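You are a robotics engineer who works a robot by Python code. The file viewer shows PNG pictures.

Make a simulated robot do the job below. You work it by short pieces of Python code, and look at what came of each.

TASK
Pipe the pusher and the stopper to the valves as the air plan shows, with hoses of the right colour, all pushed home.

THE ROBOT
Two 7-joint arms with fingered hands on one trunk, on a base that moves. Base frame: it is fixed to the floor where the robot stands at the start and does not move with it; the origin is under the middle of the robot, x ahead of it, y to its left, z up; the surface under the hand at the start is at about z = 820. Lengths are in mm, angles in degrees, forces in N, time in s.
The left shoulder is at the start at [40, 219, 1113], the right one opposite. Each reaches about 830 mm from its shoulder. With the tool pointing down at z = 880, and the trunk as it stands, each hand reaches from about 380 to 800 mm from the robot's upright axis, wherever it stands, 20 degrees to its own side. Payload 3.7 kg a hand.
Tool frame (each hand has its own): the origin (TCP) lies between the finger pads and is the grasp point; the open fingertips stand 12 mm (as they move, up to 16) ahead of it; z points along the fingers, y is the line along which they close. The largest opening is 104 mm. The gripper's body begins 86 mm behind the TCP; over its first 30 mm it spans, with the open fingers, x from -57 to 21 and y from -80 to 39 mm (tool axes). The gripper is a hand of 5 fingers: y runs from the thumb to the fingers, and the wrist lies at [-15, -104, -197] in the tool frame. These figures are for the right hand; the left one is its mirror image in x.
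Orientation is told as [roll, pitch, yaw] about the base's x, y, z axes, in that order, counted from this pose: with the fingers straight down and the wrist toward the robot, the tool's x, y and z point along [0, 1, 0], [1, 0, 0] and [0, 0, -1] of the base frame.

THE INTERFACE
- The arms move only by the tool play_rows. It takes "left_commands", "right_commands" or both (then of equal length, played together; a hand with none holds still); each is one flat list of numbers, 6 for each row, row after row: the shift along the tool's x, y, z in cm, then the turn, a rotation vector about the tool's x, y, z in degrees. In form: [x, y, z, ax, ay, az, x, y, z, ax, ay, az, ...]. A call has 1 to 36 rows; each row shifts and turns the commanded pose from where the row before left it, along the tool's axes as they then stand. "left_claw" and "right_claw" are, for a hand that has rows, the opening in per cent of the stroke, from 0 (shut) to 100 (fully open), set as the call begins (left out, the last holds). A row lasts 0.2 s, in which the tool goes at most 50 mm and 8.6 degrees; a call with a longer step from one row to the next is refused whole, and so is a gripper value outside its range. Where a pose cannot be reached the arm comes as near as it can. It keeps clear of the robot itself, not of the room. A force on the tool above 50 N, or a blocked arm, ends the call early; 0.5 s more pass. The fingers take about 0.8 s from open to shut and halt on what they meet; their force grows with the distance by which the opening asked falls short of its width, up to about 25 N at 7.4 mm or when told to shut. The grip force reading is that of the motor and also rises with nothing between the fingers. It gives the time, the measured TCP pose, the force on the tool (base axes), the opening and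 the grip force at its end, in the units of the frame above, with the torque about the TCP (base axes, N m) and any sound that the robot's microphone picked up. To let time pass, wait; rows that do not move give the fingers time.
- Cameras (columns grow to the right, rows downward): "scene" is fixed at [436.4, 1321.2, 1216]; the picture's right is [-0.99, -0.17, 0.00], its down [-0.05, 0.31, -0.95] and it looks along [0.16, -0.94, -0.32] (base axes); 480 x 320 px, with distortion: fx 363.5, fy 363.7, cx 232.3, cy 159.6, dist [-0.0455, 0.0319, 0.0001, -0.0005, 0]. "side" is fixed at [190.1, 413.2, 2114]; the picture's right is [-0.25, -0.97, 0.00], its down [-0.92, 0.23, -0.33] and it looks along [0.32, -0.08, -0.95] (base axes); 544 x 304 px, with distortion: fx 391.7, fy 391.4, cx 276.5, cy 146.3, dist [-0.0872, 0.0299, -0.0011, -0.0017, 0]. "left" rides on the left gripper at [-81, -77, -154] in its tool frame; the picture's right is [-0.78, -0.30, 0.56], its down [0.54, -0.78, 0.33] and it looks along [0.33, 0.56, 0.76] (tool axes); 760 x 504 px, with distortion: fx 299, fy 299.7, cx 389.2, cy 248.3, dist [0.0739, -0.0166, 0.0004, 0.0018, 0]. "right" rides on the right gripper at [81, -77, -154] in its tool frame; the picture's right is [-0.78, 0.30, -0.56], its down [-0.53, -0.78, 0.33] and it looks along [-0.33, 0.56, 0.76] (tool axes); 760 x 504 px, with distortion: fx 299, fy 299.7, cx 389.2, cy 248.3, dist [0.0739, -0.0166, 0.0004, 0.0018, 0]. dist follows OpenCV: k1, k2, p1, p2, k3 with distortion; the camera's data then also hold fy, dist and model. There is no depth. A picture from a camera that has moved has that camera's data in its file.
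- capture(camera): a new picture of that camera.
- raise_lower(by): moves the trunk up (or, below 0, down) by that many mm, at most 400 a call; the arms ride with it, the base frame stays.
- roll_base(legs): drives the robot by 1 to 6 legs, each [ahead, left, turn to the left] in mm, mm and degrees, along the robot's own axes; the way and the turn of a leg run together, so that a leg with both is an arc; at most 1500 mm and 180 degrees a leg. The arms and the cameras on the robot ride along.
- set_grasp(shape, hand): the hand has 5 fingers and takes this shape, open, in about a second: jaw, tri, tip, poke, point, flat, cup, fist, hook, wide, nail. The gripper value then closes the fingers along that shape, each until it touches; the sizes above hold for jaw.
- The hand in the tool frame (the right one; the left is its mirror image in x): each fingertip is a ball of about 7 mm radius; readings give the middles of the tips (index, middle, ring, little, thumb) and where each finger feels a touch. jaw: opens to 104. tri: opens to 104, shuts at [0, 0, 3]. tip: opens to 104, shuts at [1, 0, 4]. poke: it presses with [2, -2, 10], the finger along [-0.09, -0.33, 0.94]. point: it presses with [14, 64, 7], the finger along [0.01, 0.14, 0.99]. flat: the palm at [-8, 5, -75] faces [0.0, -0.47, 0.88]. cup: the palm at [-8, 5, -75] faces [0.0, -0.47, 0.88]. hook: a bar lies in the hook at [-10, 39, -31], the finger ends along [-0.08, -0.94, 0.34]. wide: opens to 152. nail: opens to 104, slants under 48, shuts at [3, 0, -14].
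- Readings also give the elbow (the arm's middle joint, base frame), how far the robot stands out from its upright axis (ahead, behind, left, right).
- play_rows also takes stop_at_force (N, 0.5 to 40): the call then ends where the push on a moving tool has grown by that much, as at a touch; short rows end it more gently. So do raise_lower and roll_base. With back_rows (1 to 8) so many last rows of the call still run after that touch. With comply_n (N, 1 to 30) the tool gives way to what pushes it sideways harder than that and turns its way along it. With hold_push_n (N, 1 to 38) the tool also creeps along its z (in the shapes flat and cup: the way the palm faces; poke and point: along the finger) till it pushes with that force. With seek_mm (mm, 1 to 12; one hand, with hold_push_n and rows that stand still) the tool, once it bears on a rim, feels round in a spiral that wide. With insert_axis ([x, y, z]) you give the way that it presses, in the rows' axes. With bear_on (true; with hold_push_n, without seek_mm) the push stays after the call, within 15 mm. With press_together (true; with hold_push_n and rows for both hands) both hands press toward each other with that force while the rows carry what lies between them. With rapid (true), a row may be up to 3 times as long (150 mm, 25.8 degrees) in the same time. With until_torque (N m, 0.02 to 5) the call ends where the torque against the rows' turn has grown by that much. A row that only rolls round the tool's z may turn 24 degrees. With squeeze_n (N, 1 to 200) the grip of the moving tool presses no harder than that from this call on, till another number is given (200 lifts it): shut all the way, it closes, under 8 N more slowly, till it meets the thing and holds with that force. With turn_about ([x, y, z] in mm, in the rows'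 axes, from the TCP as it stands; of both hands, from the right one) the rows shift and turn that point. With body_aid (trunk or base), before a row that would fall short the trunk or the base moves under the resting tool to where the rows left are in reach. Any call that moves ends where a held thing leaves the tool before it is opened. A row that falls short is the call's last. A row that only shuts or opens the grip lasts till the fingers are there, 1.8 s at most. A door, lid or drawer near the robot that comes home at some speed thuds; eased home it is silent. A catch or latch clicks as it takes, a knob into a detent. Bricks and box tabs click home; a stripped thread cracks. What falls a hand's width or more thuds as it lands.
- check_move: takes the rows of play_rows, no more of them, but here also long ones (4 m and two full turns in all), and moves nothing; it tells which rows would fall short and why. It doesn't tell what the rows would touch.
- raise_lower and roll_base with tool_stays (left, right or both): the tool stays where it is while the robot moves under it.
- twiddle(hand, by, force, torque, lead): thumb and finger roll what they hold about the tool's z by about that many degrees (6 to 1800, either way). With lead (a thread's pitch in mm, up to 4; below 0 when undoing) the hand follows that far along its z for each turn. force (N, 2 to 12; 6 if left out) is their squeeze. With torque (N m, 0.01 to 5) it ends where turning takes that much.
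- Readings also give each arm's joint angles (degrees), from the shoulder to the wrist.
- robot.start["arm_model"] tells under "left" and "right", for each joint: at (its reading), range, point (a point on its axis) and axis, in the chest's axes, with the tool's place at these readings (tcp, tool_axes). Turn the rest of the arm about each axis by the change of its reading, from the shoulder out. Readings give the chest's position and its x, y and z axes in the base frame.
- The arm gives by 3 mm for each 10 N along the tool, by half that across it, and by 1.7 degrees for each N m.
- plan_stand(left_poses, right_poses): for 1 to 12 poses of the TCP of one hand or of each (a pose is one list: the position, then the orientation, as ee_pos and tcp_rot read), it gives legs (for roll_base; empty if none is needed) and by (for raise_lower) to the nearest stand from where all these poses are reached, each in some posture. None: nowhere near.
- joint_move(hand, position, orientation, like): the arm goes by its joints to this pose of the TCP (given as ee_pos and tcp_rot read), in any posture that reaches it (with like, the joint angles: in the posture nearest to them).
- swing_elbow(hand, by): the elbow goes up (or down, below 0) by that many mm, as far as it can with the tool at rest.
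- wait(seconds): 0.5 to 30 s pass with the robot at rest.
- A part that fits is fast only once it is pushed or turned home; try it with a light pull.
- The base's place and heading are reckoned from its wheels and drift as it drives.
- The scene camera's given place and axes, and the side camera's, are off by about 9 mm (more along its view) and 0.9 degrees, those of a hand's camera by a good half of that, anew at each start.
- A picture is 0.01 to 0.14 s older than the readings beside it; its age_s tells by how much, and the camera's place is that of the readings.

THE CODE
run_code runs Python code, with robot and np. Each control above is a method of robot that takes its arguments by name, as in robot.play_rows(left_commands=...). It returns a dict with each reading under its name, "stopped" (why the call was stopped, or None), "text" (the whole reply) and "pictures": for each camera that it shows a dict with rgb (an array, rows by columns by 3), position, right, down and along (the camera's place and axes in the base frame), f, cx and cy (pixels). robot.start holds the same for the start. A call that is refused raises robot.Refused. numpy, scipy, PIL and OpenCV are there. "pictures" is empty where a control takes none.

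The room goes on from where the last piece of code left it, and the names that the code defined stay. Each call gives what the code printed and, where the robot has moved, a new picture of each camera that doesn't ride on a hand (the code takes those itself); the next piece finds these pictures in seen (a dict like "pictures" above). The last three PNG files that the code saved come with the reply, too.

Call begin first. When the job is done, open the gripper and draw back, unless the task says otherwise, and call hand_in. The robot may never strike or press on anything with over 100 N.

Request:
begin()

```text
The code runs in /workdir/runs/start0.
t: 0.0
left_ee_pos: [446.2, 395.8, 1150.3]
left_tcp_rot: [-0.1, 0.0, 0.1]
left_force: [0.6, 0.4, 0.2]
left_ft_torque: [0.0, 0.0, 0.02]
left_gripper_width: 103.8
left_gripper_force: 0.1
left_shape: jaw
left_fingertips: [[-6.0, 58.3, 2.7], [11.6, 58.5, 3.5], [28.0, 59.6, 0.3], [43.3, 57.1, -19.9], [0.7, -59.2, 2.1]]
left_joint angles: [-8.1, 115.5, 32.4, 99.1, 105.8, -72.5, 22.9]
left_elbow: [77.7, 502.1, 1254.5]
right_ee_pos: [427.9, 13.1, 1105.2]
right_tcp_rot: [-0.1, 0.0, -0.1]
right_force: [1.0, -0.4, -0.2]
right_ft_torque: [0.02, -0.01, -0.02]
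right_gripper_width: 103.4
right_gripper_force: 0.1
right_shape: jaw
right_fingertips: [[6.3, 58.6, 2.8], [-10.9, 59.7, 4.0], [-27.8, 59.2, -0.3], [-43.1, 57.0, -19.5], [0.7, -59.3, 1.7]]
right_joint angles: [113.9, 16.6, -78.6, 105.5, -100.2, 100.5, -93.3]
right_elbow: [322.2, -290.8, 1242.4]
trunk travel left (down, up): [-350.0, 121.0]
robot x, y, heading: [1.4, -1.7, 0.0]
stands out: [522.0, 374.0, 576.0, 348.0]
chest position: [2.0, 1.9, 1112.4]
chest axes: [[1.0, 0.0, -0.0013], [0.0, 1.0, -0.0018], [0.0013, 0.0018, 1.0]]
at 0 s; pictures: scene, side
```

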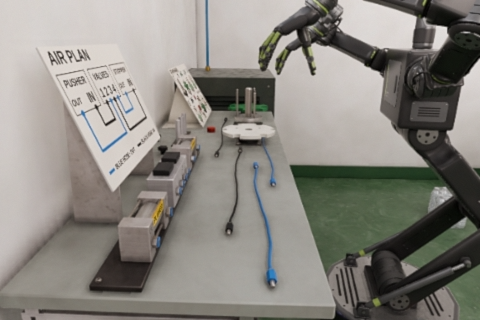

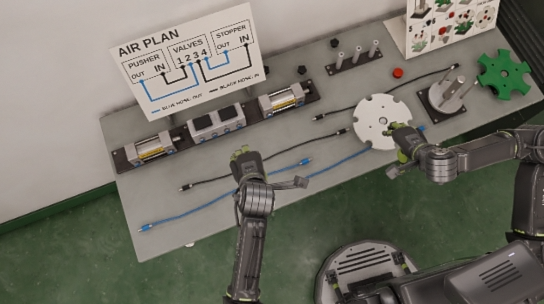

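```python
import numpy as np, cv2
from PIL import Image
print(robot.start.keys())
print(robot.start['arm_model'])
for c in ['left','right']:
    r=robot.capture(camera=c)
    p=r['pictures'][c]
    print({k:v for k,v in p.items() if k!='rgb'})
    Image.fromarray(p['rgb']).resize((1520,1008),Image.LANCZOS).save(f'{c}.png')
p=robot.start['pictures']['side']
Image.fromarray(p['rgb']).resize((544*3,304*3),Image.LANCZOS).save('side.png')
```

```text
dict_keys(['stopped', 'text', 't', 'left_ee_pos', 'left_tcp_rot', 'left_force', 'left_ft_torque', 'left_gripper_width', 'left_gripper_force', 'left_shape', 'left_fingertips', 'left_joint angles', 'left_elbow', 'right_ee_pos', 'right_tcp_rot', 'right_force', 'right_ft_torque', 'right_gripper_width', 'right_gripper_force', 'right_shape', 'right_fingertips', 'right_joint angles', 'right_elbow', 'trunk travel left (down, up)', 'robot x, y, heading', 'stands out', 'chest position', 'chest axes', 'pictures', 'arm_model'])
{'left': {'at': [-8.09, 115.53, 32.42, 99.07, 105.75, -72.47, 22.92], 'range': [[-66.0, 170.0], [-23.0, 147.0], [-147.0, 147.0], [2.0, 144.0], [-164.0, 164.0], [-115.0, 115.0], [-172.0, 172.0]], 'point': [[38.6, 148.7, 0.9], [38.6, 217.2, 1.0], [44.3, 303.0, 41.8], [75.7, 498.5, 144.1], [162.4, 480.8, 180.8], [338.1, 407.0, 238.3], [371.3, 407.1, 194.4]], 'axis': [[0.0, -1.0, -0.0018], [0.9902, 0.0002, -0.1395], [-0.0601, -0.9016, -0.4284], [0.4247, 0.3653, -0.8284], [-0.8826, 0.371, -0.2888], [-0.3095, -0.9209, -0.2371], [-0.6034, -0.0025, 0.7975]], 'slides': [False, False, False, False, False, False, False], 'tcp': [443.0, 392.5, 41.2], 'tool_axes': [[-0.0011, 1.0, 0.0023], [1.0, 0.0011, 0.0019], [0.0019, 0.0023, -1.0]]}, 'right': {'at': [113.94, 16.59, -78.61, 105.46, -100.22, 100.46, -93.3], 'range': [[-66.0, 170.0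], [-23.0, 147.0], [-147.0, 147.0], [2.0, 144.0], [-164.0, 164.0], [-115.0, 115.0], [-172.0, 172.0]], 'point': [[38.6, -152.6, 0.4], [38.6, -221.1, 0.3], [121.9, -248.3, 37.3], [319.7, -293.1, 129.7], [331.5, -201.7, 155.8], [318.7, -6.3, 191.9], [351.9, -6.2, 148.1]], 'axis': [[0.0, -1.0, -0.0018], [0.407, 0.0016, -0.9134], [0.8754, -0.2863, 0.3895], [-0.4505, -0.1908, 0.8722], [-0.0643, 0.9813, 0.1814], [-0.7964, 0.0591, -0.6019], [0.6031, 0.0021, -0.7977]], 'slides': [False, False, False, False, False, False, False], 'tcp': [423.5, 9.2, -5.1], 'tool_axes': [[0.0, 1.0, 0.0026], [1.0, 0.0, 0.0016], [0.0016, 0.0026, -1.0]]}}
{'position': array([ 368.8,  315.7, 1303.1]), 'right': array([-0.2959, -0.7779, -0.5543]), 'down': array([-0.7784,  0.5327, -0.3322]), 'along': array([ 0.5537,  0.3333, -0.7631]), 'f': 299.0, 'cx': 389.2, 'cy': 248.3, 'fy': 299.7, 'dist': array([ 0.0739, -0.0166,  0.0004,  0.0018,  0.    ]), 'model': 'radial', 'age_s': 0.079}
{'position': array([ 350.4,   94.6, 1257.4]), 'right': array([ 0.297 , -0.776 ,  0.5565]), 'down': array([-0.7769, -0.5352, -0.3316]), 'along': array([ 0.5552, -0.3338, -0.7618]), 'f': 299.0, 'cx': 389.2, 'cy': 248.3, 'fy': 299.7, 'dist': array([ 0.0739, -0.0166,  0.0004,  0.0018,  0.    ]), 'model': 'radial', 'age_s': 0.074}
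at 0 s; pictures: left.png, right.png, side.png
```

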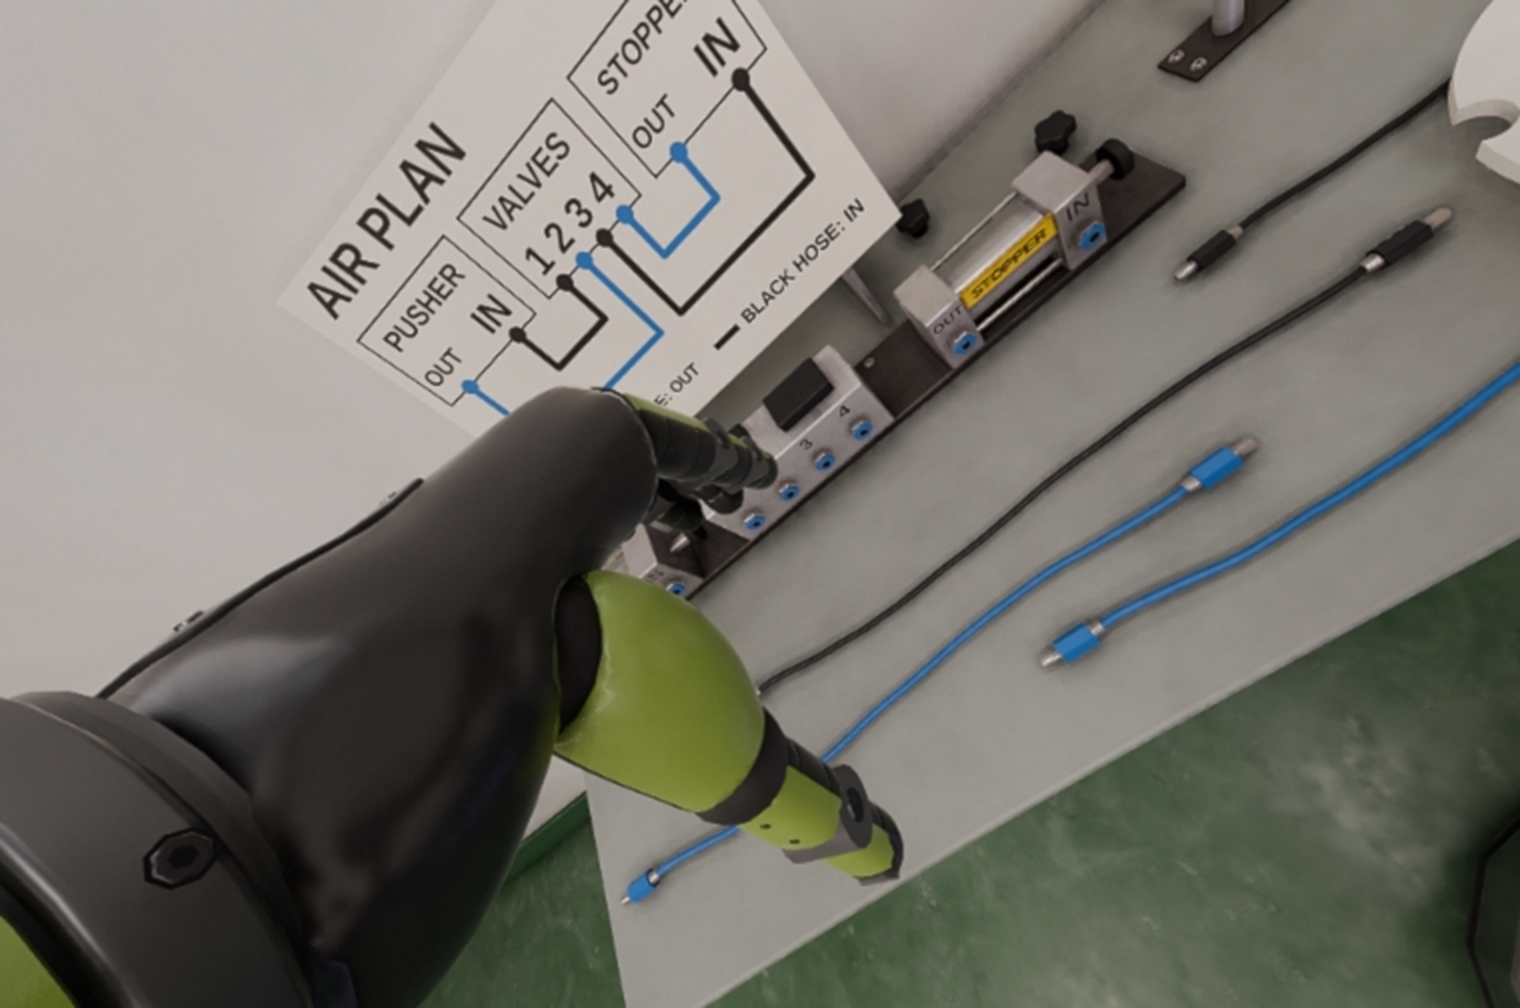

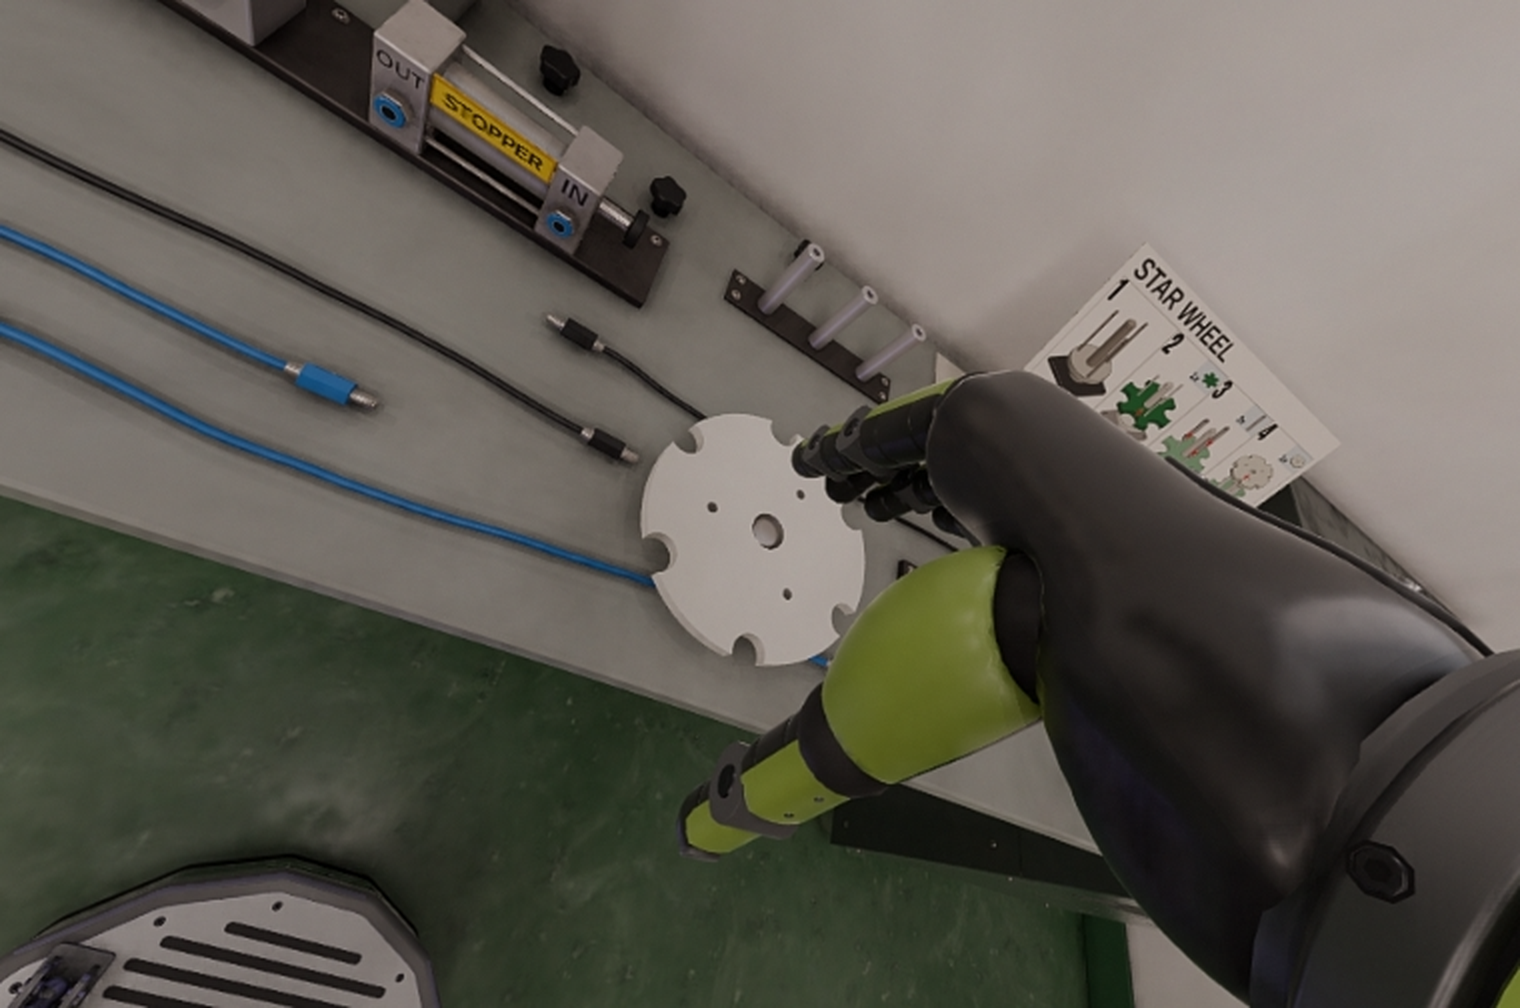

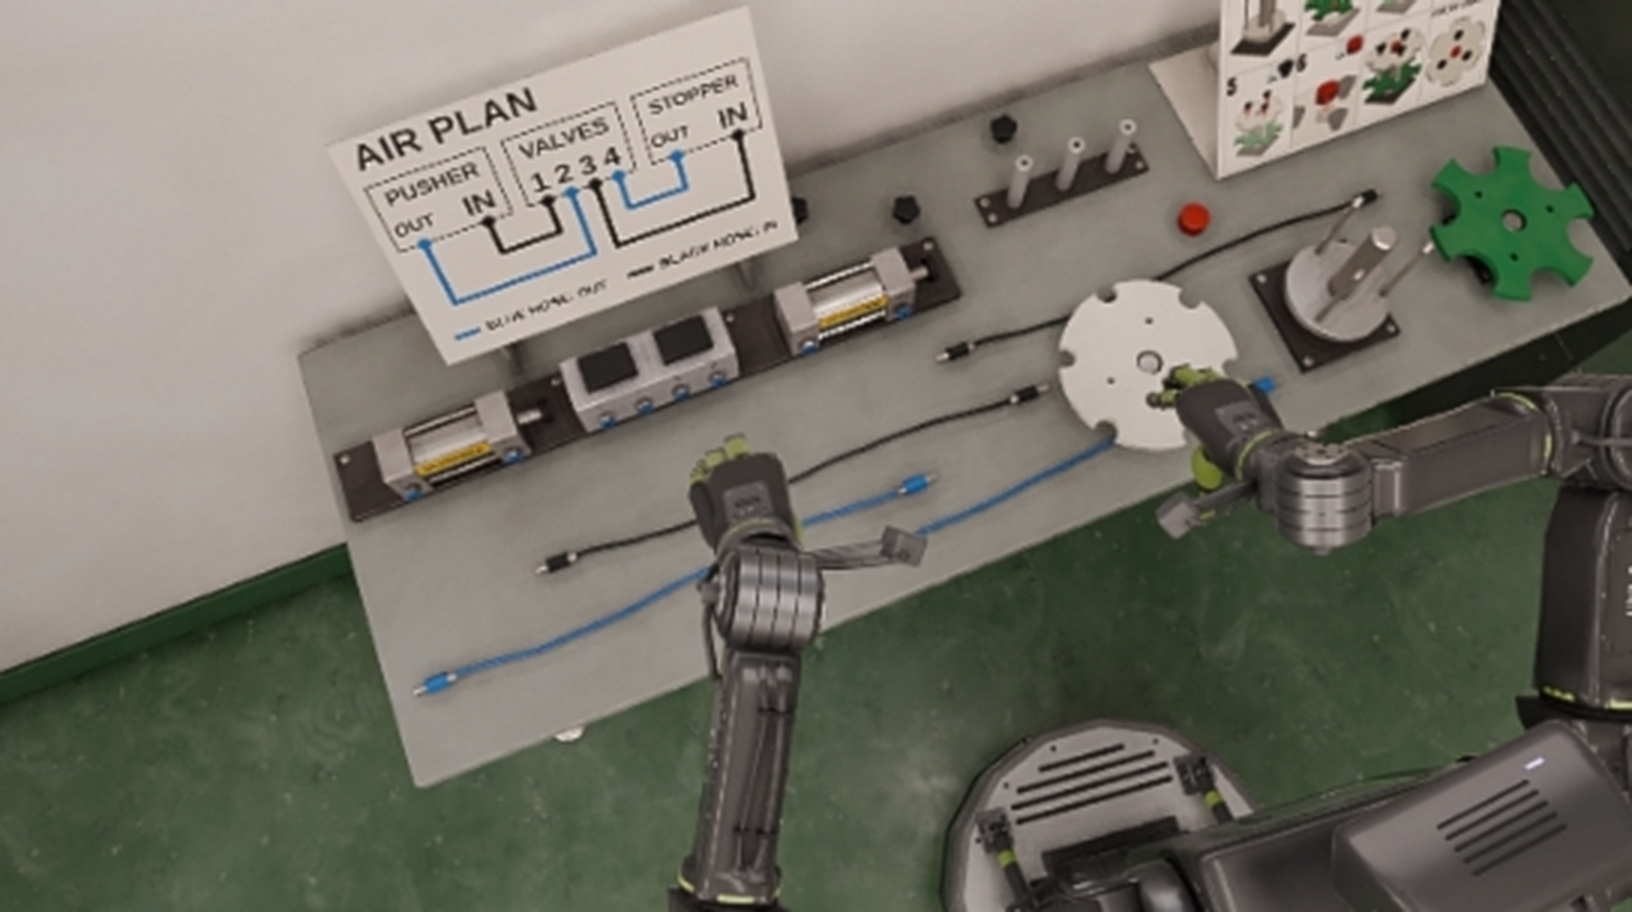

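```python
import numpy as np, cv2, time, pickle
from PIL import Image, ImageDraw
from scipy.spatial.transform import Rotation as Rot
np.set_printoptions(precision=1, suppress=True, linewidth=160)
def Kd(p):
    K=np.array([[p['f'],0,p['cx']],[0,p.get('fy',p['f']),p['cy']],[0,0,1.]])
    return K,np.array(p.get('dist',np.zeros(5)),float)
def camR(p):
    R=np.array([p['right'],p['down'],p['along']],float).T
    u,s,vt=np.linalg.svd(R); return u@vt
def ray(p,uv):
    K,d=Kd(p)
    n=cv2.undistortPointsIter(np.array([[uv]],float),K,d,None,None,(cv2.TERM_CRITERIA_COUNT|cv2.TERM_CRITERIA_EPS,50,1e-9))[0,0]
    v=camR(p)@np.array([n[0],n[1],1.]); return np.array(p['position'],float),v/np.linalg.norm(v)
def onz(p,uv,z):
    o,v=ray(p,uv); return o+v*(z-o[2])/v[2]
def onplane(p,uv,p0,n):
    o,v=ray(p,uv); n=np.array(n,float); return o+v*((np.array(p0)-o)@n)/(v@n)
def proj(p,X):
    K,d=Kd(p); X=np.atleast_2d(np.array(X,float))
    Xc=(X-np.array(p['position']))@camR(p)
    uv,_=cv2.projectPoints(Xc,np.zeros(3),np.zeros(3),K,d)
    uv=uv[:,0]; return uv[0] if len(uv)==1 else uv
def tri(obs):
    A=np.zeros((3,3));b=np.zeros(3);rs=[]
    for p,uv in obs:
        o,v=ray(p,uv);M=np.eye(3)-np.outer(v,v);A+=M;b+=M@o;rs.append((o,M))
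    X=np.linalg.solve(A,b)
    return X,[round(float(np.linalg.norm(M@(X-o))),1) for o,M in rs]
def crop(p,box,s,name):
    im=Image.fromarray(p['rgb']).crop(box); im=im.resize((int(im.width*s),int(im.height*s)),Image.BICUBIC); im.save(name); return im
S0=robot.start['pictures']['side']; C0=robot.start['pictures']['scene']
L0=robot.capture(camera='left')['pictures']['left']; R0=robot.capture(camera='right')['pictures']['right']
def h(u,v,s): return ((u+0.5)/s-0.5,(v+0.5)/s-0.5)
print('stopper OUT',tri([(L0,h(965,345,2)),(R0,h(389,111,2)),(S0,h(808,346,3))]))
print('stopper IN',tri([(L0,h(1092,237,2)),(R0,h(560,225,2)),(S0,h(904,313,3))]))
print('blk1 plug',tri([(L0,h(1210,255,2)),(R0,h(578,334,2)),(S0,h(957,350,3))]))
print('blk2 plug',tri([(L0,h(1403,242,2)),(R0,h(606,445,2)),(S0,h(1024,395,3))]))
print('blue plug',tri([(L0,h(1215,468,2)),(R0,h(326,385,2)),(S0,h(914,485,3))]))
print('wheel',tri([(R0,h(767,531,2)),(S0,h(1149,361,3))]))
for n,uv in dict(c1=(417,785),c2=(299,354),c3=(1630,300),b1=(436,684),k1=(557,563),k2=(1365,197),b2=(1265,385),green=(1513,220)).items():
    print(n,onz(S0,h(*uv,3),820))
for i,(a,b) in enumerate([((755,522),(606,420)),((789,493),(644,405)),((824,461),(682,392)),((861,430),(717,379))]):
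    print(i+1,tri([(L0,h(*a,2)),(S0,h(*b,3))]))
crop(C0,(140,60,340,300),5,'a.png')
crop(S0,(330,40,544,170),7,'b.png')
```

```text
stopper OUT (array([720.4, 301.1, 860.6]), [9.5, 4.1, 6.7])
stopper IN (array([734.4, 181. , 861.4]), [8.8, 2.8, 6.3])
blk1 plug (array([685.8, 126.4, 823.7]), [10.3, 2.7, 8.4])
blk2 plug (array([607. ,  64.6, 833.4]), [9.4, 1.6, 10.9])
blue plug (array([534.2, 221.3, 832.6]), [8.5, 0.9, 8.8])
wheel (array([620.2, -89.3, 834.5]), [2.2, 2.2])
c1 [351.3 830.  820. ]
c2 [888.2 901.1 820. ]
c3 [ 553.4 -725.3  820. ]
b1 [453.8 793.4 820. ]
k1 [555.9 638.8 820. ]
k2 [ 772.7 -444.1  820. ]
b2 [ 561.2 -219.5  820. ]
green [ 695.4 -623.9  820. ]
1 (array([701.4, 552.7, 837.1]), [3.6, 3.6])
2 (array([710.7, 506.9, 832.5]), [3.8, 3.8])
3 (array([717.1, 459.7, 832.6]), [2.1, 2.1])
4 (array([728. , 415.3, 823.7]), [0.6, 0.6])
at 0 s; pictures: a.png, b.png
```

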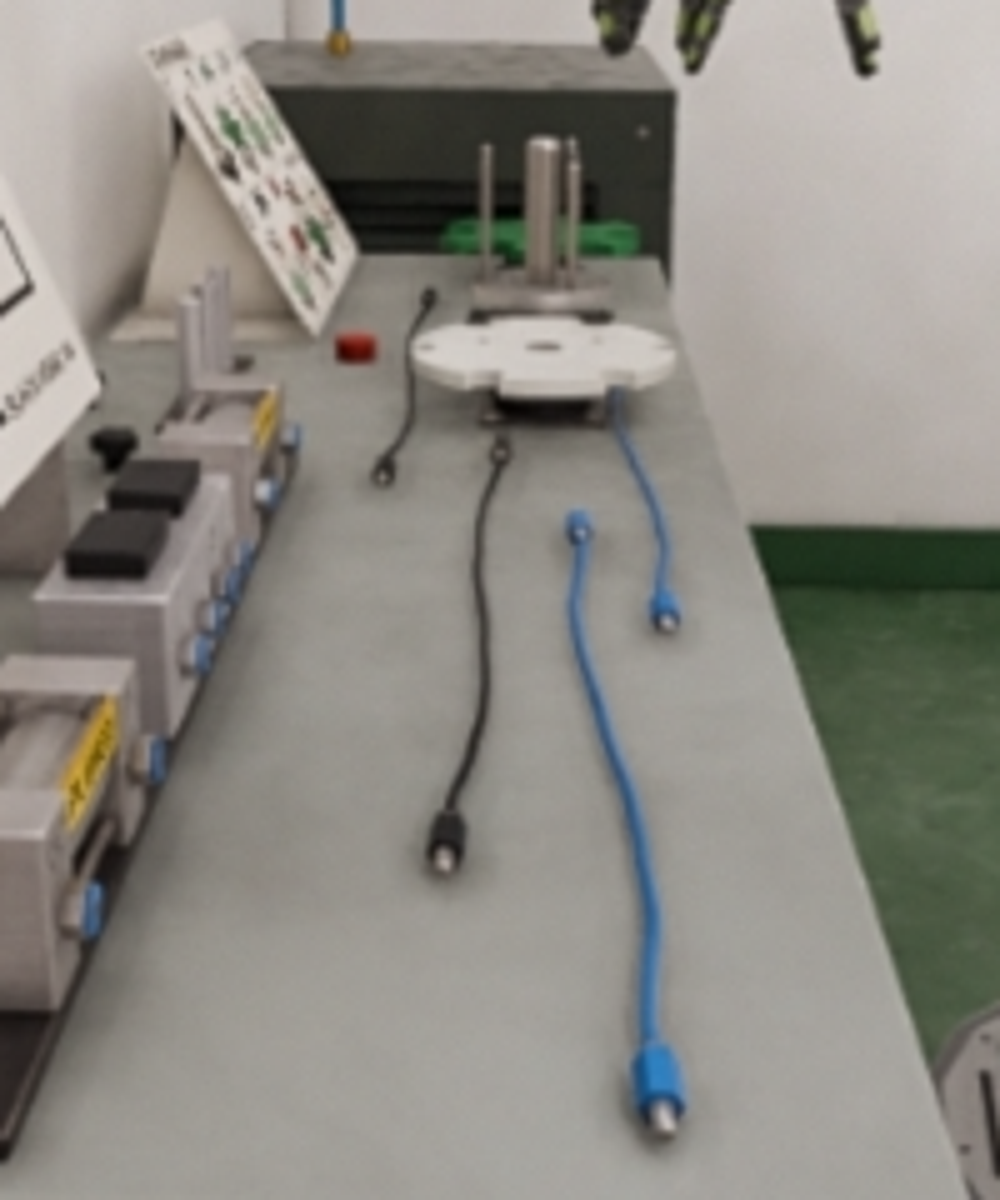

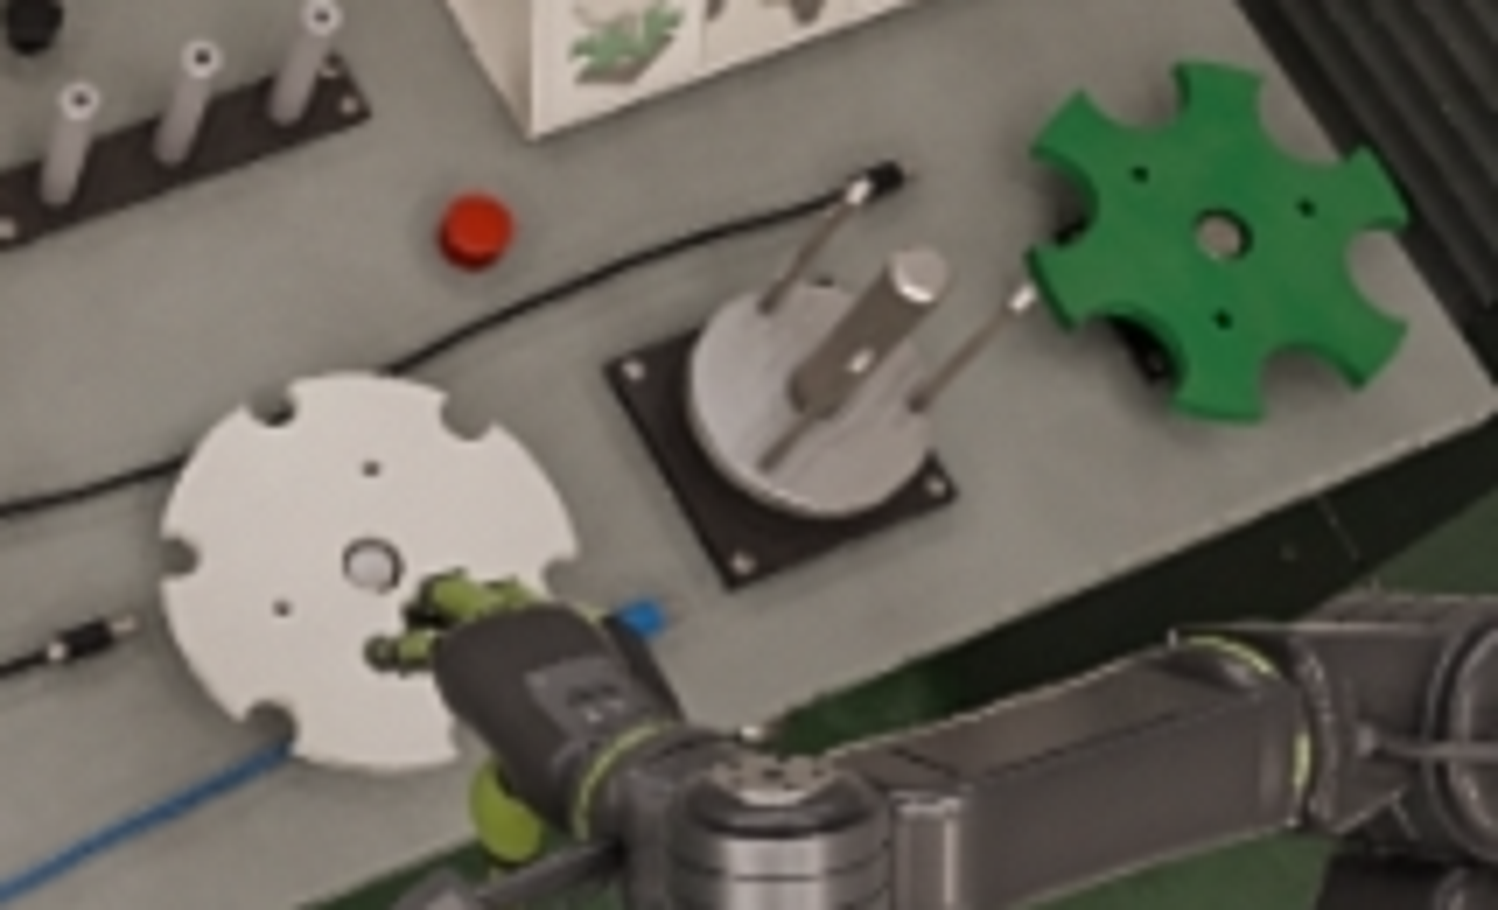

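```python
Z6=[0]*6
for sh in ['tip','nail','tri']:
    r=robot.set_grasp(shape=sh,hand='right')
    print(sh,r['right_gripper_width'],r['right_fingertips'])
    for c in [35,15]:
        r=robot.play_rows(right_commands=Z6*3,right_claw=c)
        print(' ',c,r['right_gripper_width'],r['right_fingertips'])
    p=robot.capture(camera='right')['pictures']['right']
    Image.fromarray(p['rgb']).save(f'{sh}.png')
print(r['text'])
print(onz(S0,h(1080,720,3),250),onz(S0,h(945,880,3),250))
```

```text
tip 103.2 [[-0.6, 58.2, 2.7], [-8.6, -3.5, -43.0], [-25.6, -7.9, -49.6], [-36.3, -10.4, -56.0], [0.7, -59.3, 1.7]]
  35 35.3 [[0.5, 25.3, 3.6], [-9.0, -4.3, -46.9], [-25.5, -7.0, -54.9], [-36.1, -7.8, -60.9], [0.8, -26.1, 2.6]]
  15 16.5 [[1.3, 14.8, 4.0], [-9.0, -4.3, -46.9], [-24.7, -7.1, -56.8], [-35.7, -7.5, -62.1], [-0.1, -16.0, 3.1]]
nail 104.3 [[0.2, 58.4, 1.9], [-9.0, -4.3, -46.9], [-24.7, -7.1, -56.8], [-35.7, -7.5, -62.1], [-0.3, -59.3, 1.1]]
  35 35.5 [[1.8, 25.2, -14.2], [-9.9, -4.2, -48.7], [-24.9, -6.5, -54.6], [-36.9, -7.8, -62.0], [1.4, -26.0, -14.9]]
  15 16.0 [[2.8, 14.5, -14.4], [-8.5, -3.8, -47.0], [-24.5, -7.0, -55.8], [-36.9, -7.8, -62.0], [2.6, -15.0, -16.7]]
tri 92.9 [[8.0, 56.9, 4.6], [-9.3, 54.1, 3.9], [-25.4, -6.4, -55.0], [-36.9, -7.8, -62.0], [0.8, -57.8, 2.0]]
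  35 35.0 [[8.0, 24.6, 5.2], [-8.8, 26.1, 3.7], [-25.4, -6.4, -55.0], [-36.2, -8.6, -61.7], [0.4, -26.5, 2.9]]
  15 13.4 [[9.2, 14.6, 4.1], [-8.9, 13.8, 4.1], [-25.4, -6.4, -55.0], [-37.0, -7.8, -62.6], [-0.2, -16.2, 2.8]]
t: 14.3
left_ee_pos: [445.9, 395.7, 1150.5]
left_tcp_rot: [-0.1, 0.1, 0.1]
left_force: [-0.2, 0.2, -0.2]
left_mean force: [-0.11, -0.09, 0.01]
left_ft_torque: [0.01, -0.02, 0.03]
left_gripper_width: 103.8
left_gripper_force: 0.1
left_shape: jaw
left_fingertips: [[-6.0, 58.3, 2.7], [11.6, 58.5, 3.5], [28.0, 59.6, 0.3], [43.3, 57.1, -19.9], [0.7, -59.2, 2.1]]
left_joint angles: [-8.1, 115.6, 32.4, 99.0, 105.9, -72.5, 22.9]
left_elbow: [77.1, 501.9, 1256.4]
right_ee_pos: [426.0, 12.6, 1107.6]
right_tcp_rot: [-0.1, 0.0, -0.1]
right_force: [0.0, -1.2, 0.2]
right_mean force: [-0.18, -0.21, 0.13]
right_ft_torque: [-0.02, -0.02, -0.01]
right_gripper_width: 13.4
right_gripper_force: 0.0
right_shape: tri
right_fingertips: [[9.2, 14.6, 4.1], [-8.9, 13.8, 4.1], [-25.4, -6.4, -55.0], [-37.0, -7.8, -62.6], [-0.2, -16.2, 2.8]]
right_joint angles: [114.1, 16.8, -78.5, 105.6, -100.0, 100.6, -93.3]
right_elbow: [323.8, -291.7, 1243.3]
right joints allow a turn about the tool's z of: [100.0, -70.0]
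trunk travel left (down, up): [-350.0, 121.0]
robot x, y, heading: [1.4, -1.7, 0.0]
stands out: [522.0, 374.0, 576.0, 349.0]
chest position: [1.9, 1.8, 1112.4]
chest axes: [[1.0, 0.0, -0.0013], [0.0, 1.0, -0.0018], [0.0013, 0.0018, 1.0]]
[266.8  -9.5 250. ] [ 90.9 260.2 250. ]
at 14 s; pictures: scene, side, tip.png, nail.png, tri.png
```

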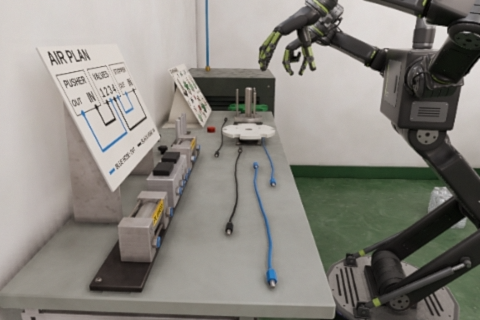

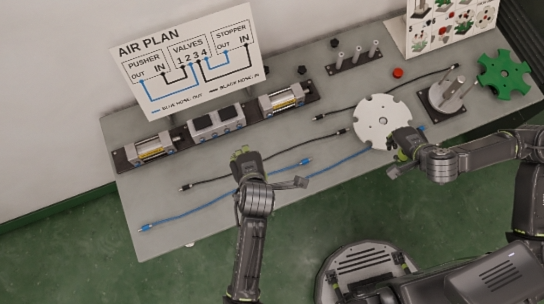

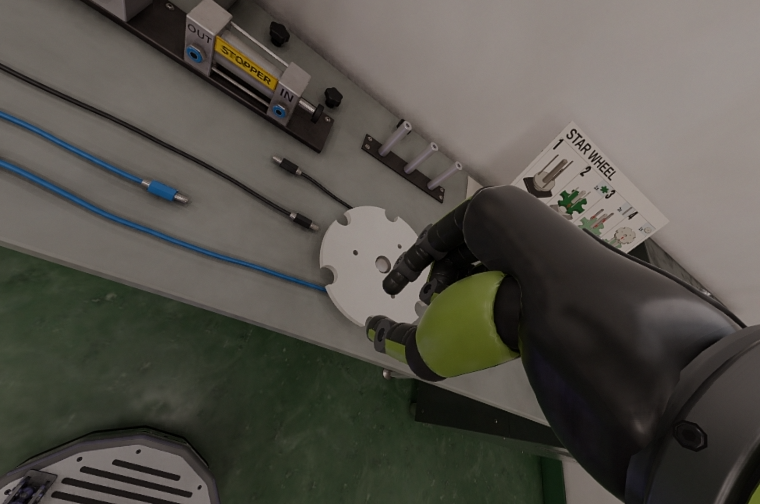

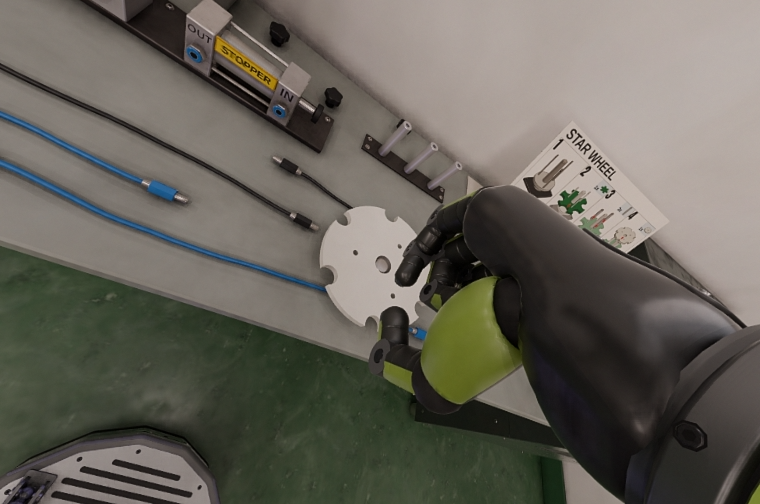

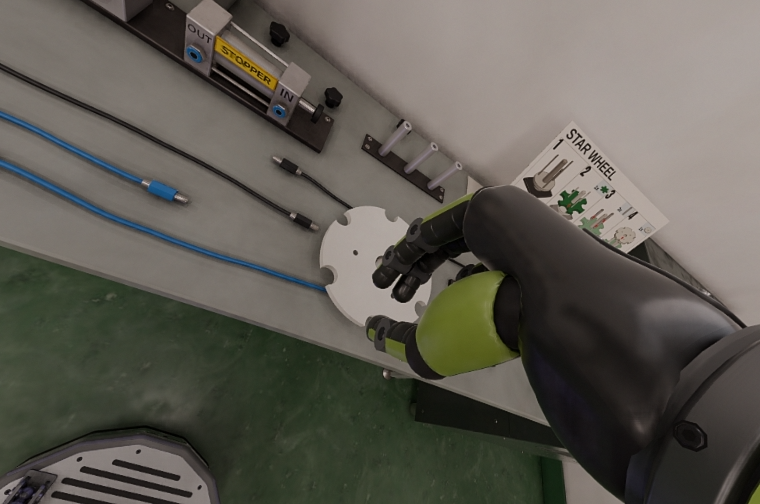

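```python
from scipy.optimize import least_squares
RB=np.array([[0,1,0],[1,0,0],[0,0,-1.]]).T
def rpy2R(rpy): return Rot.from_euler('xyz',rpy,degrees=True).as_matrix()@RB
def R2rpy(R): return Rot.from_matrix(R@RB.T).as_euler('xyz',degrees=True)
def Rz(a): return Rot.from_euler('z',a,degrees=True).as_matrix()
def Ry(a): return Rot.from_euler('y',a,degrees=True).as_matrix()
def Rx(a): return Rot.from_euler('x',a,degrees=True).as_matrix()
ST={'r':r}
def upd(r):
    ST['r']=r; return r
def pose(hand,r=None):
    r=r or ST['r']; return np.array(r[hand+'_ee_pos'],float),rpy2R(r[hand+'_tcp_rot'])
def mkrows(p0,R0,p1,R1,step=30,astep=7,n=None):
    rv=Rot.from_matrix(R0.T@R1).as_rotvec(); ang=np.degrees(np.linalg.norm(rv))
    if n is None: n=int(max(1,np.ceil(np.linalg.norm(p1-p0)/step),np.ceil(ang/astep)))
    rows=[]
    for i in range(n):
        Ri=R0@Rot.from_rotvec(rv*i/n).as_matrix()
        rows.append(list(Ri.T@(p1-p0)/n/10)+list(np.degrees(rv)/n))
    return rows
def flat(rows): return [float(x) for r_ in rows for x in r_]
def brief(hand,r=None):
    r=r or ST['r']
    print(hand,'pos',r[hand+'_ee_pos'],'rot',r[hand+'_tcp_rot'],'F',r.get(hand+'_mean force',r[hand+'_force']),'T',r[hand+'_ft_torque'],'w',r[hand+'_gripper_width'],'g',r[hand+'_gripper_force'],'stop',r.get('stopped'))
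    for l in r['text'].split('\n'):
        k=l.split(':')[0]
        if not any(k.startswith(s) for s in ['left_','right_','trunk','robot x','stands','chest','left joints','right joints']) and k!='t' and l.strip(): print('   >>',l)
        elif 'touch' in k: print('   >>',l)
def play(hand,rows,claw=None,**kw):
    for i in range(0,len(rows),36):
        a={hand+'_commands':flat(rows[i:i+36])}
        if claw is not None: a[hand+'_claw']=claw
        r=upd(robot.play_rows(**a,**kw))
        if r['stopped']: break
    return r
def goto(hand,p=None,R=None,step=30,astep=7,claw=None,fix=0,quiet=False,**kw):
    p0,R0=pose(hand); p=p0 if p is None else np.array(p,float); R=R0 if R is None else R
    r=play(hand,mkrows(p0,R0,p,R,step,astep),claw,**kw)
    for k in range(fix):
        if r['stopped']: break
        p0,R0=pose(hand)
        if np.linalg.norm(p0-p)<0.5 and np.degrees(Rot.from_matrix(R0.T@R).magnitude())<0.4: break
        if np.linalg.norm(p0-p)>8: break
        r=play(hand,mkrows(p0,R0,p,R,step,astep)+[Z6])
    if not quiet: brief(hand)
    return r
def chk(hand,wps):
    p0,R0=pose(hand); rows=[]
    for p,R in wps:
        rows+=mkrows(p0,R0,np.array(p,float),R,step=80,astep=15); p0,R0=np.array(p,float),R
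    print(robot.check_move(**{hand+'_commands':flat(rows)})['text'])
AM=robot.start['arm_model']
def fk(hand,q):
    m=AM[hand]; R=np.eye(3); t=np.zeros(3); pts=[]
    for i in range(7):
        a=np.array(m['axis'][i]); a=a/np.linalg.norm(a); c=np.array(m['point'][i])
        pts.append(R@c+t)
        Ri=Rot.from_rotvec(a*np.radians(q[i]-m['at'][i])).as_matrix()
        t=R@(c-Ri@c)+t; R=R@Ri
    return R@np.array(m['tcp'])+t,R@np.array(m['tool_axes']).T,pts
def ik(hand,p,R,q0,w=0.02):
    rg=np.array(AM[hand]['range'])
    def f(q):
        pp,RR,_=fk(hand,q)
        return np.r_[pp-p,np.degrees(Rot.from_matrix(RR.T@R).as_rotvec())*3,w*(q-q0)]
    s=least_squares(f,np.clip(q0,rg[:,0]+4,rg[:,1]-4),bounds=(rg[:,0]+3,rg[:,1]-3),max_nfev=60)
    return s.x,np.linalg.norm(s.fun[:6])
rng=np.random.default_rng(0)
def iks(hand,p,R,n=14):
    rg=np.array(AM[hand]['range']); out=[]
    for k in range(n):
        q,e=ik(hand,np.array(p,float),R,rng.uniform(rg[:,0],rg[:,1])*0.7,w=0.005)
        if e<1: out.append(q)
    return out
for (x,y) in [(570,-220),(570,-100),(570,-350)]:
  for yaw in [-90]:
    print(x,y,yaw)
    for q in iks('right',[x,y,860-1162],rpy2R([0,0,yaw])): print('  ',q,fk('right',q)[2][3])
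```

```text
570 -220 -90
   [ 46.9 -11.9  -2.3  64.4 133.  112.  -98. ] [ 279.1 -154.9 -196.6]
   [  73.7   19.2  -80.9   64.4   47.  -112.   129.8] [ 333.2 -306.5  -82.4]
   [  47.6  -20.    11.7   64.5  -62.1 -104.8   76.6] [ 273.2 -116.1 -186.6]
   [  47.6  -20.    11.7   64.5  -62.1 -104.8   76.6] [ 273.2 -116.1 -186.6]
   [  77.3   19.5  -87.9   64.5 -126.5  109.2  -47.6] [ 336.9 -308.1  -65.9]
   [  85.6   18.7 -103.9   64.5 -112.5  101.8  -43.3] [ 343.9 -304.4  -27.8]
   [  47.6  -20.    11.7   64.4  117.9  104.8 -103.4] [ 273.2 -116.1 -186.6]
   [  73.7   19.2  -80.9   64.4   47.  -112.   129.8] [ 333.2 -306.5  -82.4]
   [  73.7   19.2  -80.9   64.4   47.  -112.   129.8] [ 333.2 -306.5  -82.4]
570 -100 -90
   [  80.3   -0.1  -94.4   48.2   61.1 -108.3  137.1] [ 350.9 -200.4  -54.4]
   [  76.2   -0.2  -84.8   48.2   50.7 -112.   134.4] [ 347.  -200.2  -73.3]
   [  76.2   -0.2  -84.8   48.2   50.7 -112.   134.4] [ 347.  -200.2  -73.3]
   [  76.2   -0.2  -84.9   48.2 -129.2  112.   -45.5] [ 347.  -200.2  -73.1]
570 -350 -90
   [  46.9   -5.7   14.1   68.2  -52.4 -101.4   66.8] [ 282.7 -194.1 -201.3]
   [  60.3   30.4  -54.8   68.2   24.3 -112.   109. ] [ 289.2 -367.5 -129.1]
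   [ 50.2 -14.2  28.9  68.2 -66.8 -93.   61.8] [ 288.2 -152.6 -184. ]
   [  63.7   32.2  -61.9   68.2   30.7 -110.3  112.4] [ 291.8 -375.1 -114.3]
   [  60.3   30.4  -54.8   68.2   24.3 -112.   109. ] [ 289.2 -367.5 -129.1]
   [  74.9   35.1  -83.4   68.2   48.  -103.6  121. ] [ 300.6 -387.3  -68.1]
   [  68.    33.8  -70.4   68.2   37.9 -107.9  116.2] [ 295.2 -381.8  -96. ]
   [  65.7   33.1  -65.9   68.2   34.2 -109.2  114.3] [ 293.4 -378.6 -105.7]
   [  45.8    2.2    1.5   68.2  -38.7 -107.6   73.1] [ 279.8 -233.5 -206.1]
   [  51.4  -16.    32.5   68.2  110.    90.9 -119. ] [ 289.8 -143.8 -178.3]
   [  47.4   -7.6   17.2   68.2  124.5   99.8 -114.4] [ 283.7 -184.8 -198.6]
   [  94.3   31.7 -120.4   68.3 -105.8   88.   -50.4] [ 317.4 -373.1   11.1]
at 14 s; pictures: none, as the robot has not moved
```

```python
r=upd(robot.raise_lower(by=60))
r=upd(robot.set_grasp(shape='tri',hand='left'))
r=upd(robot.roll_base(legs=[[0,0,7.4],[0,390,0],[100,0,0]]))
print(r['text'])
def cap(c):
    r=upd(robot.capture(camera=c)); p=dict(r['pictures'][c]); p['cam']=c
    if c in('left','right'): p['tp'],p['tR']=pose(c,r)
    return p
def save(p,name,s=2): Image.fromarray(p['rgb']).resize((int(p['rgb'].shape[1]*s),int(p['rgb'].shape[0]*s)),Image.BICUBIC).save(name)
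L1=cap('left');R1=cap('right');save(L1,'l.png');save(R1,'r.png')
```

```text
t: 21.3
left_ee_pos: [444.1, 840.4, 1210.6]
left_tcp_rot: [-0.1, 0.0, 6.9]
left_force: [0.0, -0.8, 0.5]
left_ft_torque: [-0.02, -0.01, -0.02]
left_gripper_width: 102.2
left_gripper_force: 0.1
left_shape: tri
left_fingertips: [[-7.7, 57.4, 3.8], [8.8, 59.1, 3.8], [24.9, -6.8, -55.2], [36.9, -8.1, -61.8], [-0.3, -59.8, 3.1]]
left_joint angles: [-7.9, 115.5, 32.4, 99.1, 105.8, -72.6, 22.9]
left_elbow: [64.4, 899.5, 1315.2]
right_ee_pos: [468.8, 456.8, 1165.7]
right_tcp_rot: [-0.2, 0.2, 7.0]
right_force: [-0.8, -0.3, 0.5]
right_ft_torque: [0.0, 0.0, 0.01]
right_gripper_width: 13.7
right_gripper_force: 0.0
right_shape: tri
right_fingertips: [[9.2, 14.6, 4.1], [-8.8, 15.4, 4.6], [-25.4, -6.4, -55.0], [-37.0, -7.8, -62.6], [-0.2, -16.2, 2.8]]
right_joint angles: [114.1, 16.7, -78.4, 105.7, -99.9, 100.8, -93.2]
right_elbow: [401.0, 138.2, 1300.8]
trunk travel left (down, up): [-410.0, 61.0]
robot x, y, heading: [46.4, 389.6, 7.0]
stands out: [523.0, 336.0, 577.0, 349.0]
chest position: [49.8, 394.3, 1173.0]
chest axes: [[0.9927, 0.1204, -0.0025], [-0.1204, 0.9927, -0.0017], [0.0022, 0.002, 1.0]]
Traceback (most recent call last):
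  File "code5", line 11, in <module>
    L1=cap('left');R1=cap('right');save(L1,'l.png');save(R1,'r.png')
  File "code5", line 8, in cap
    if c in('left','right'): p['tp'],p['tR']=pose(c,r)
                                             ~~~~^^^^^
  File "code4", line 13, in pose
    r=r or ST['r']; return np.array(r[hand+'_ee_pos'],float),rpy2R(r[hand+'_tcp_rot'])
                                    ~^^^^^^^^^^^^^^^^
KeyError: 'left_ee_pos'
at 21 s; pictures: scene, side
```

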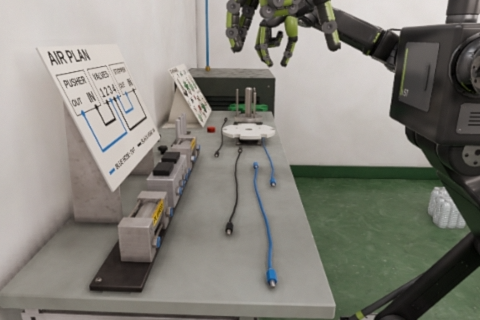

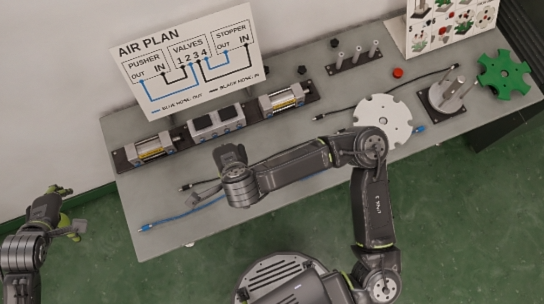

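```python
r=upd(robot.wait(seconds=0.5))
def cap(c):
    p=dict(robot.capture(camera=c)['pictures'][c]); p['cam']=c
    if c in('left','right'): p['tp'],p['tR']=pose(c)
    return p
def save(p,name,s=2): Image.fromarray(p['rgb']).resize((int(p['rgb'].shape[1]*s),int(p['rgb'].shape[0]*s)),Image.BICUBIC).save(name)
L1=cap('left');R1=cap('right');save(L1,'l.png');save(R1,'r.png')
np.set_printoptions(precision=4)
for p in (L1,R1):
    print(p['tR'].T@(p['position']-p['tp'])); print(p['tR'].T@camR(p))
np.set_printoptions(precision=1)
```

```text
[ -80.9111  -77.7514 -153.359 ]
[[-0.7766  0.5334  0.3353]
 [-0.2953 -0.7783  0.5541]
 [ 0.5565  0.3313  0.762 ]]
[  80.3423  -76.6468 -153.7148]
[[-0.779  -0.5317 -0.3323]
 [ 0.294  -0.7779  0.5553]
 [-0.5538  0.3349  0.7623]]
at 22 s; pictures: scene, side, l.png, r.png
```

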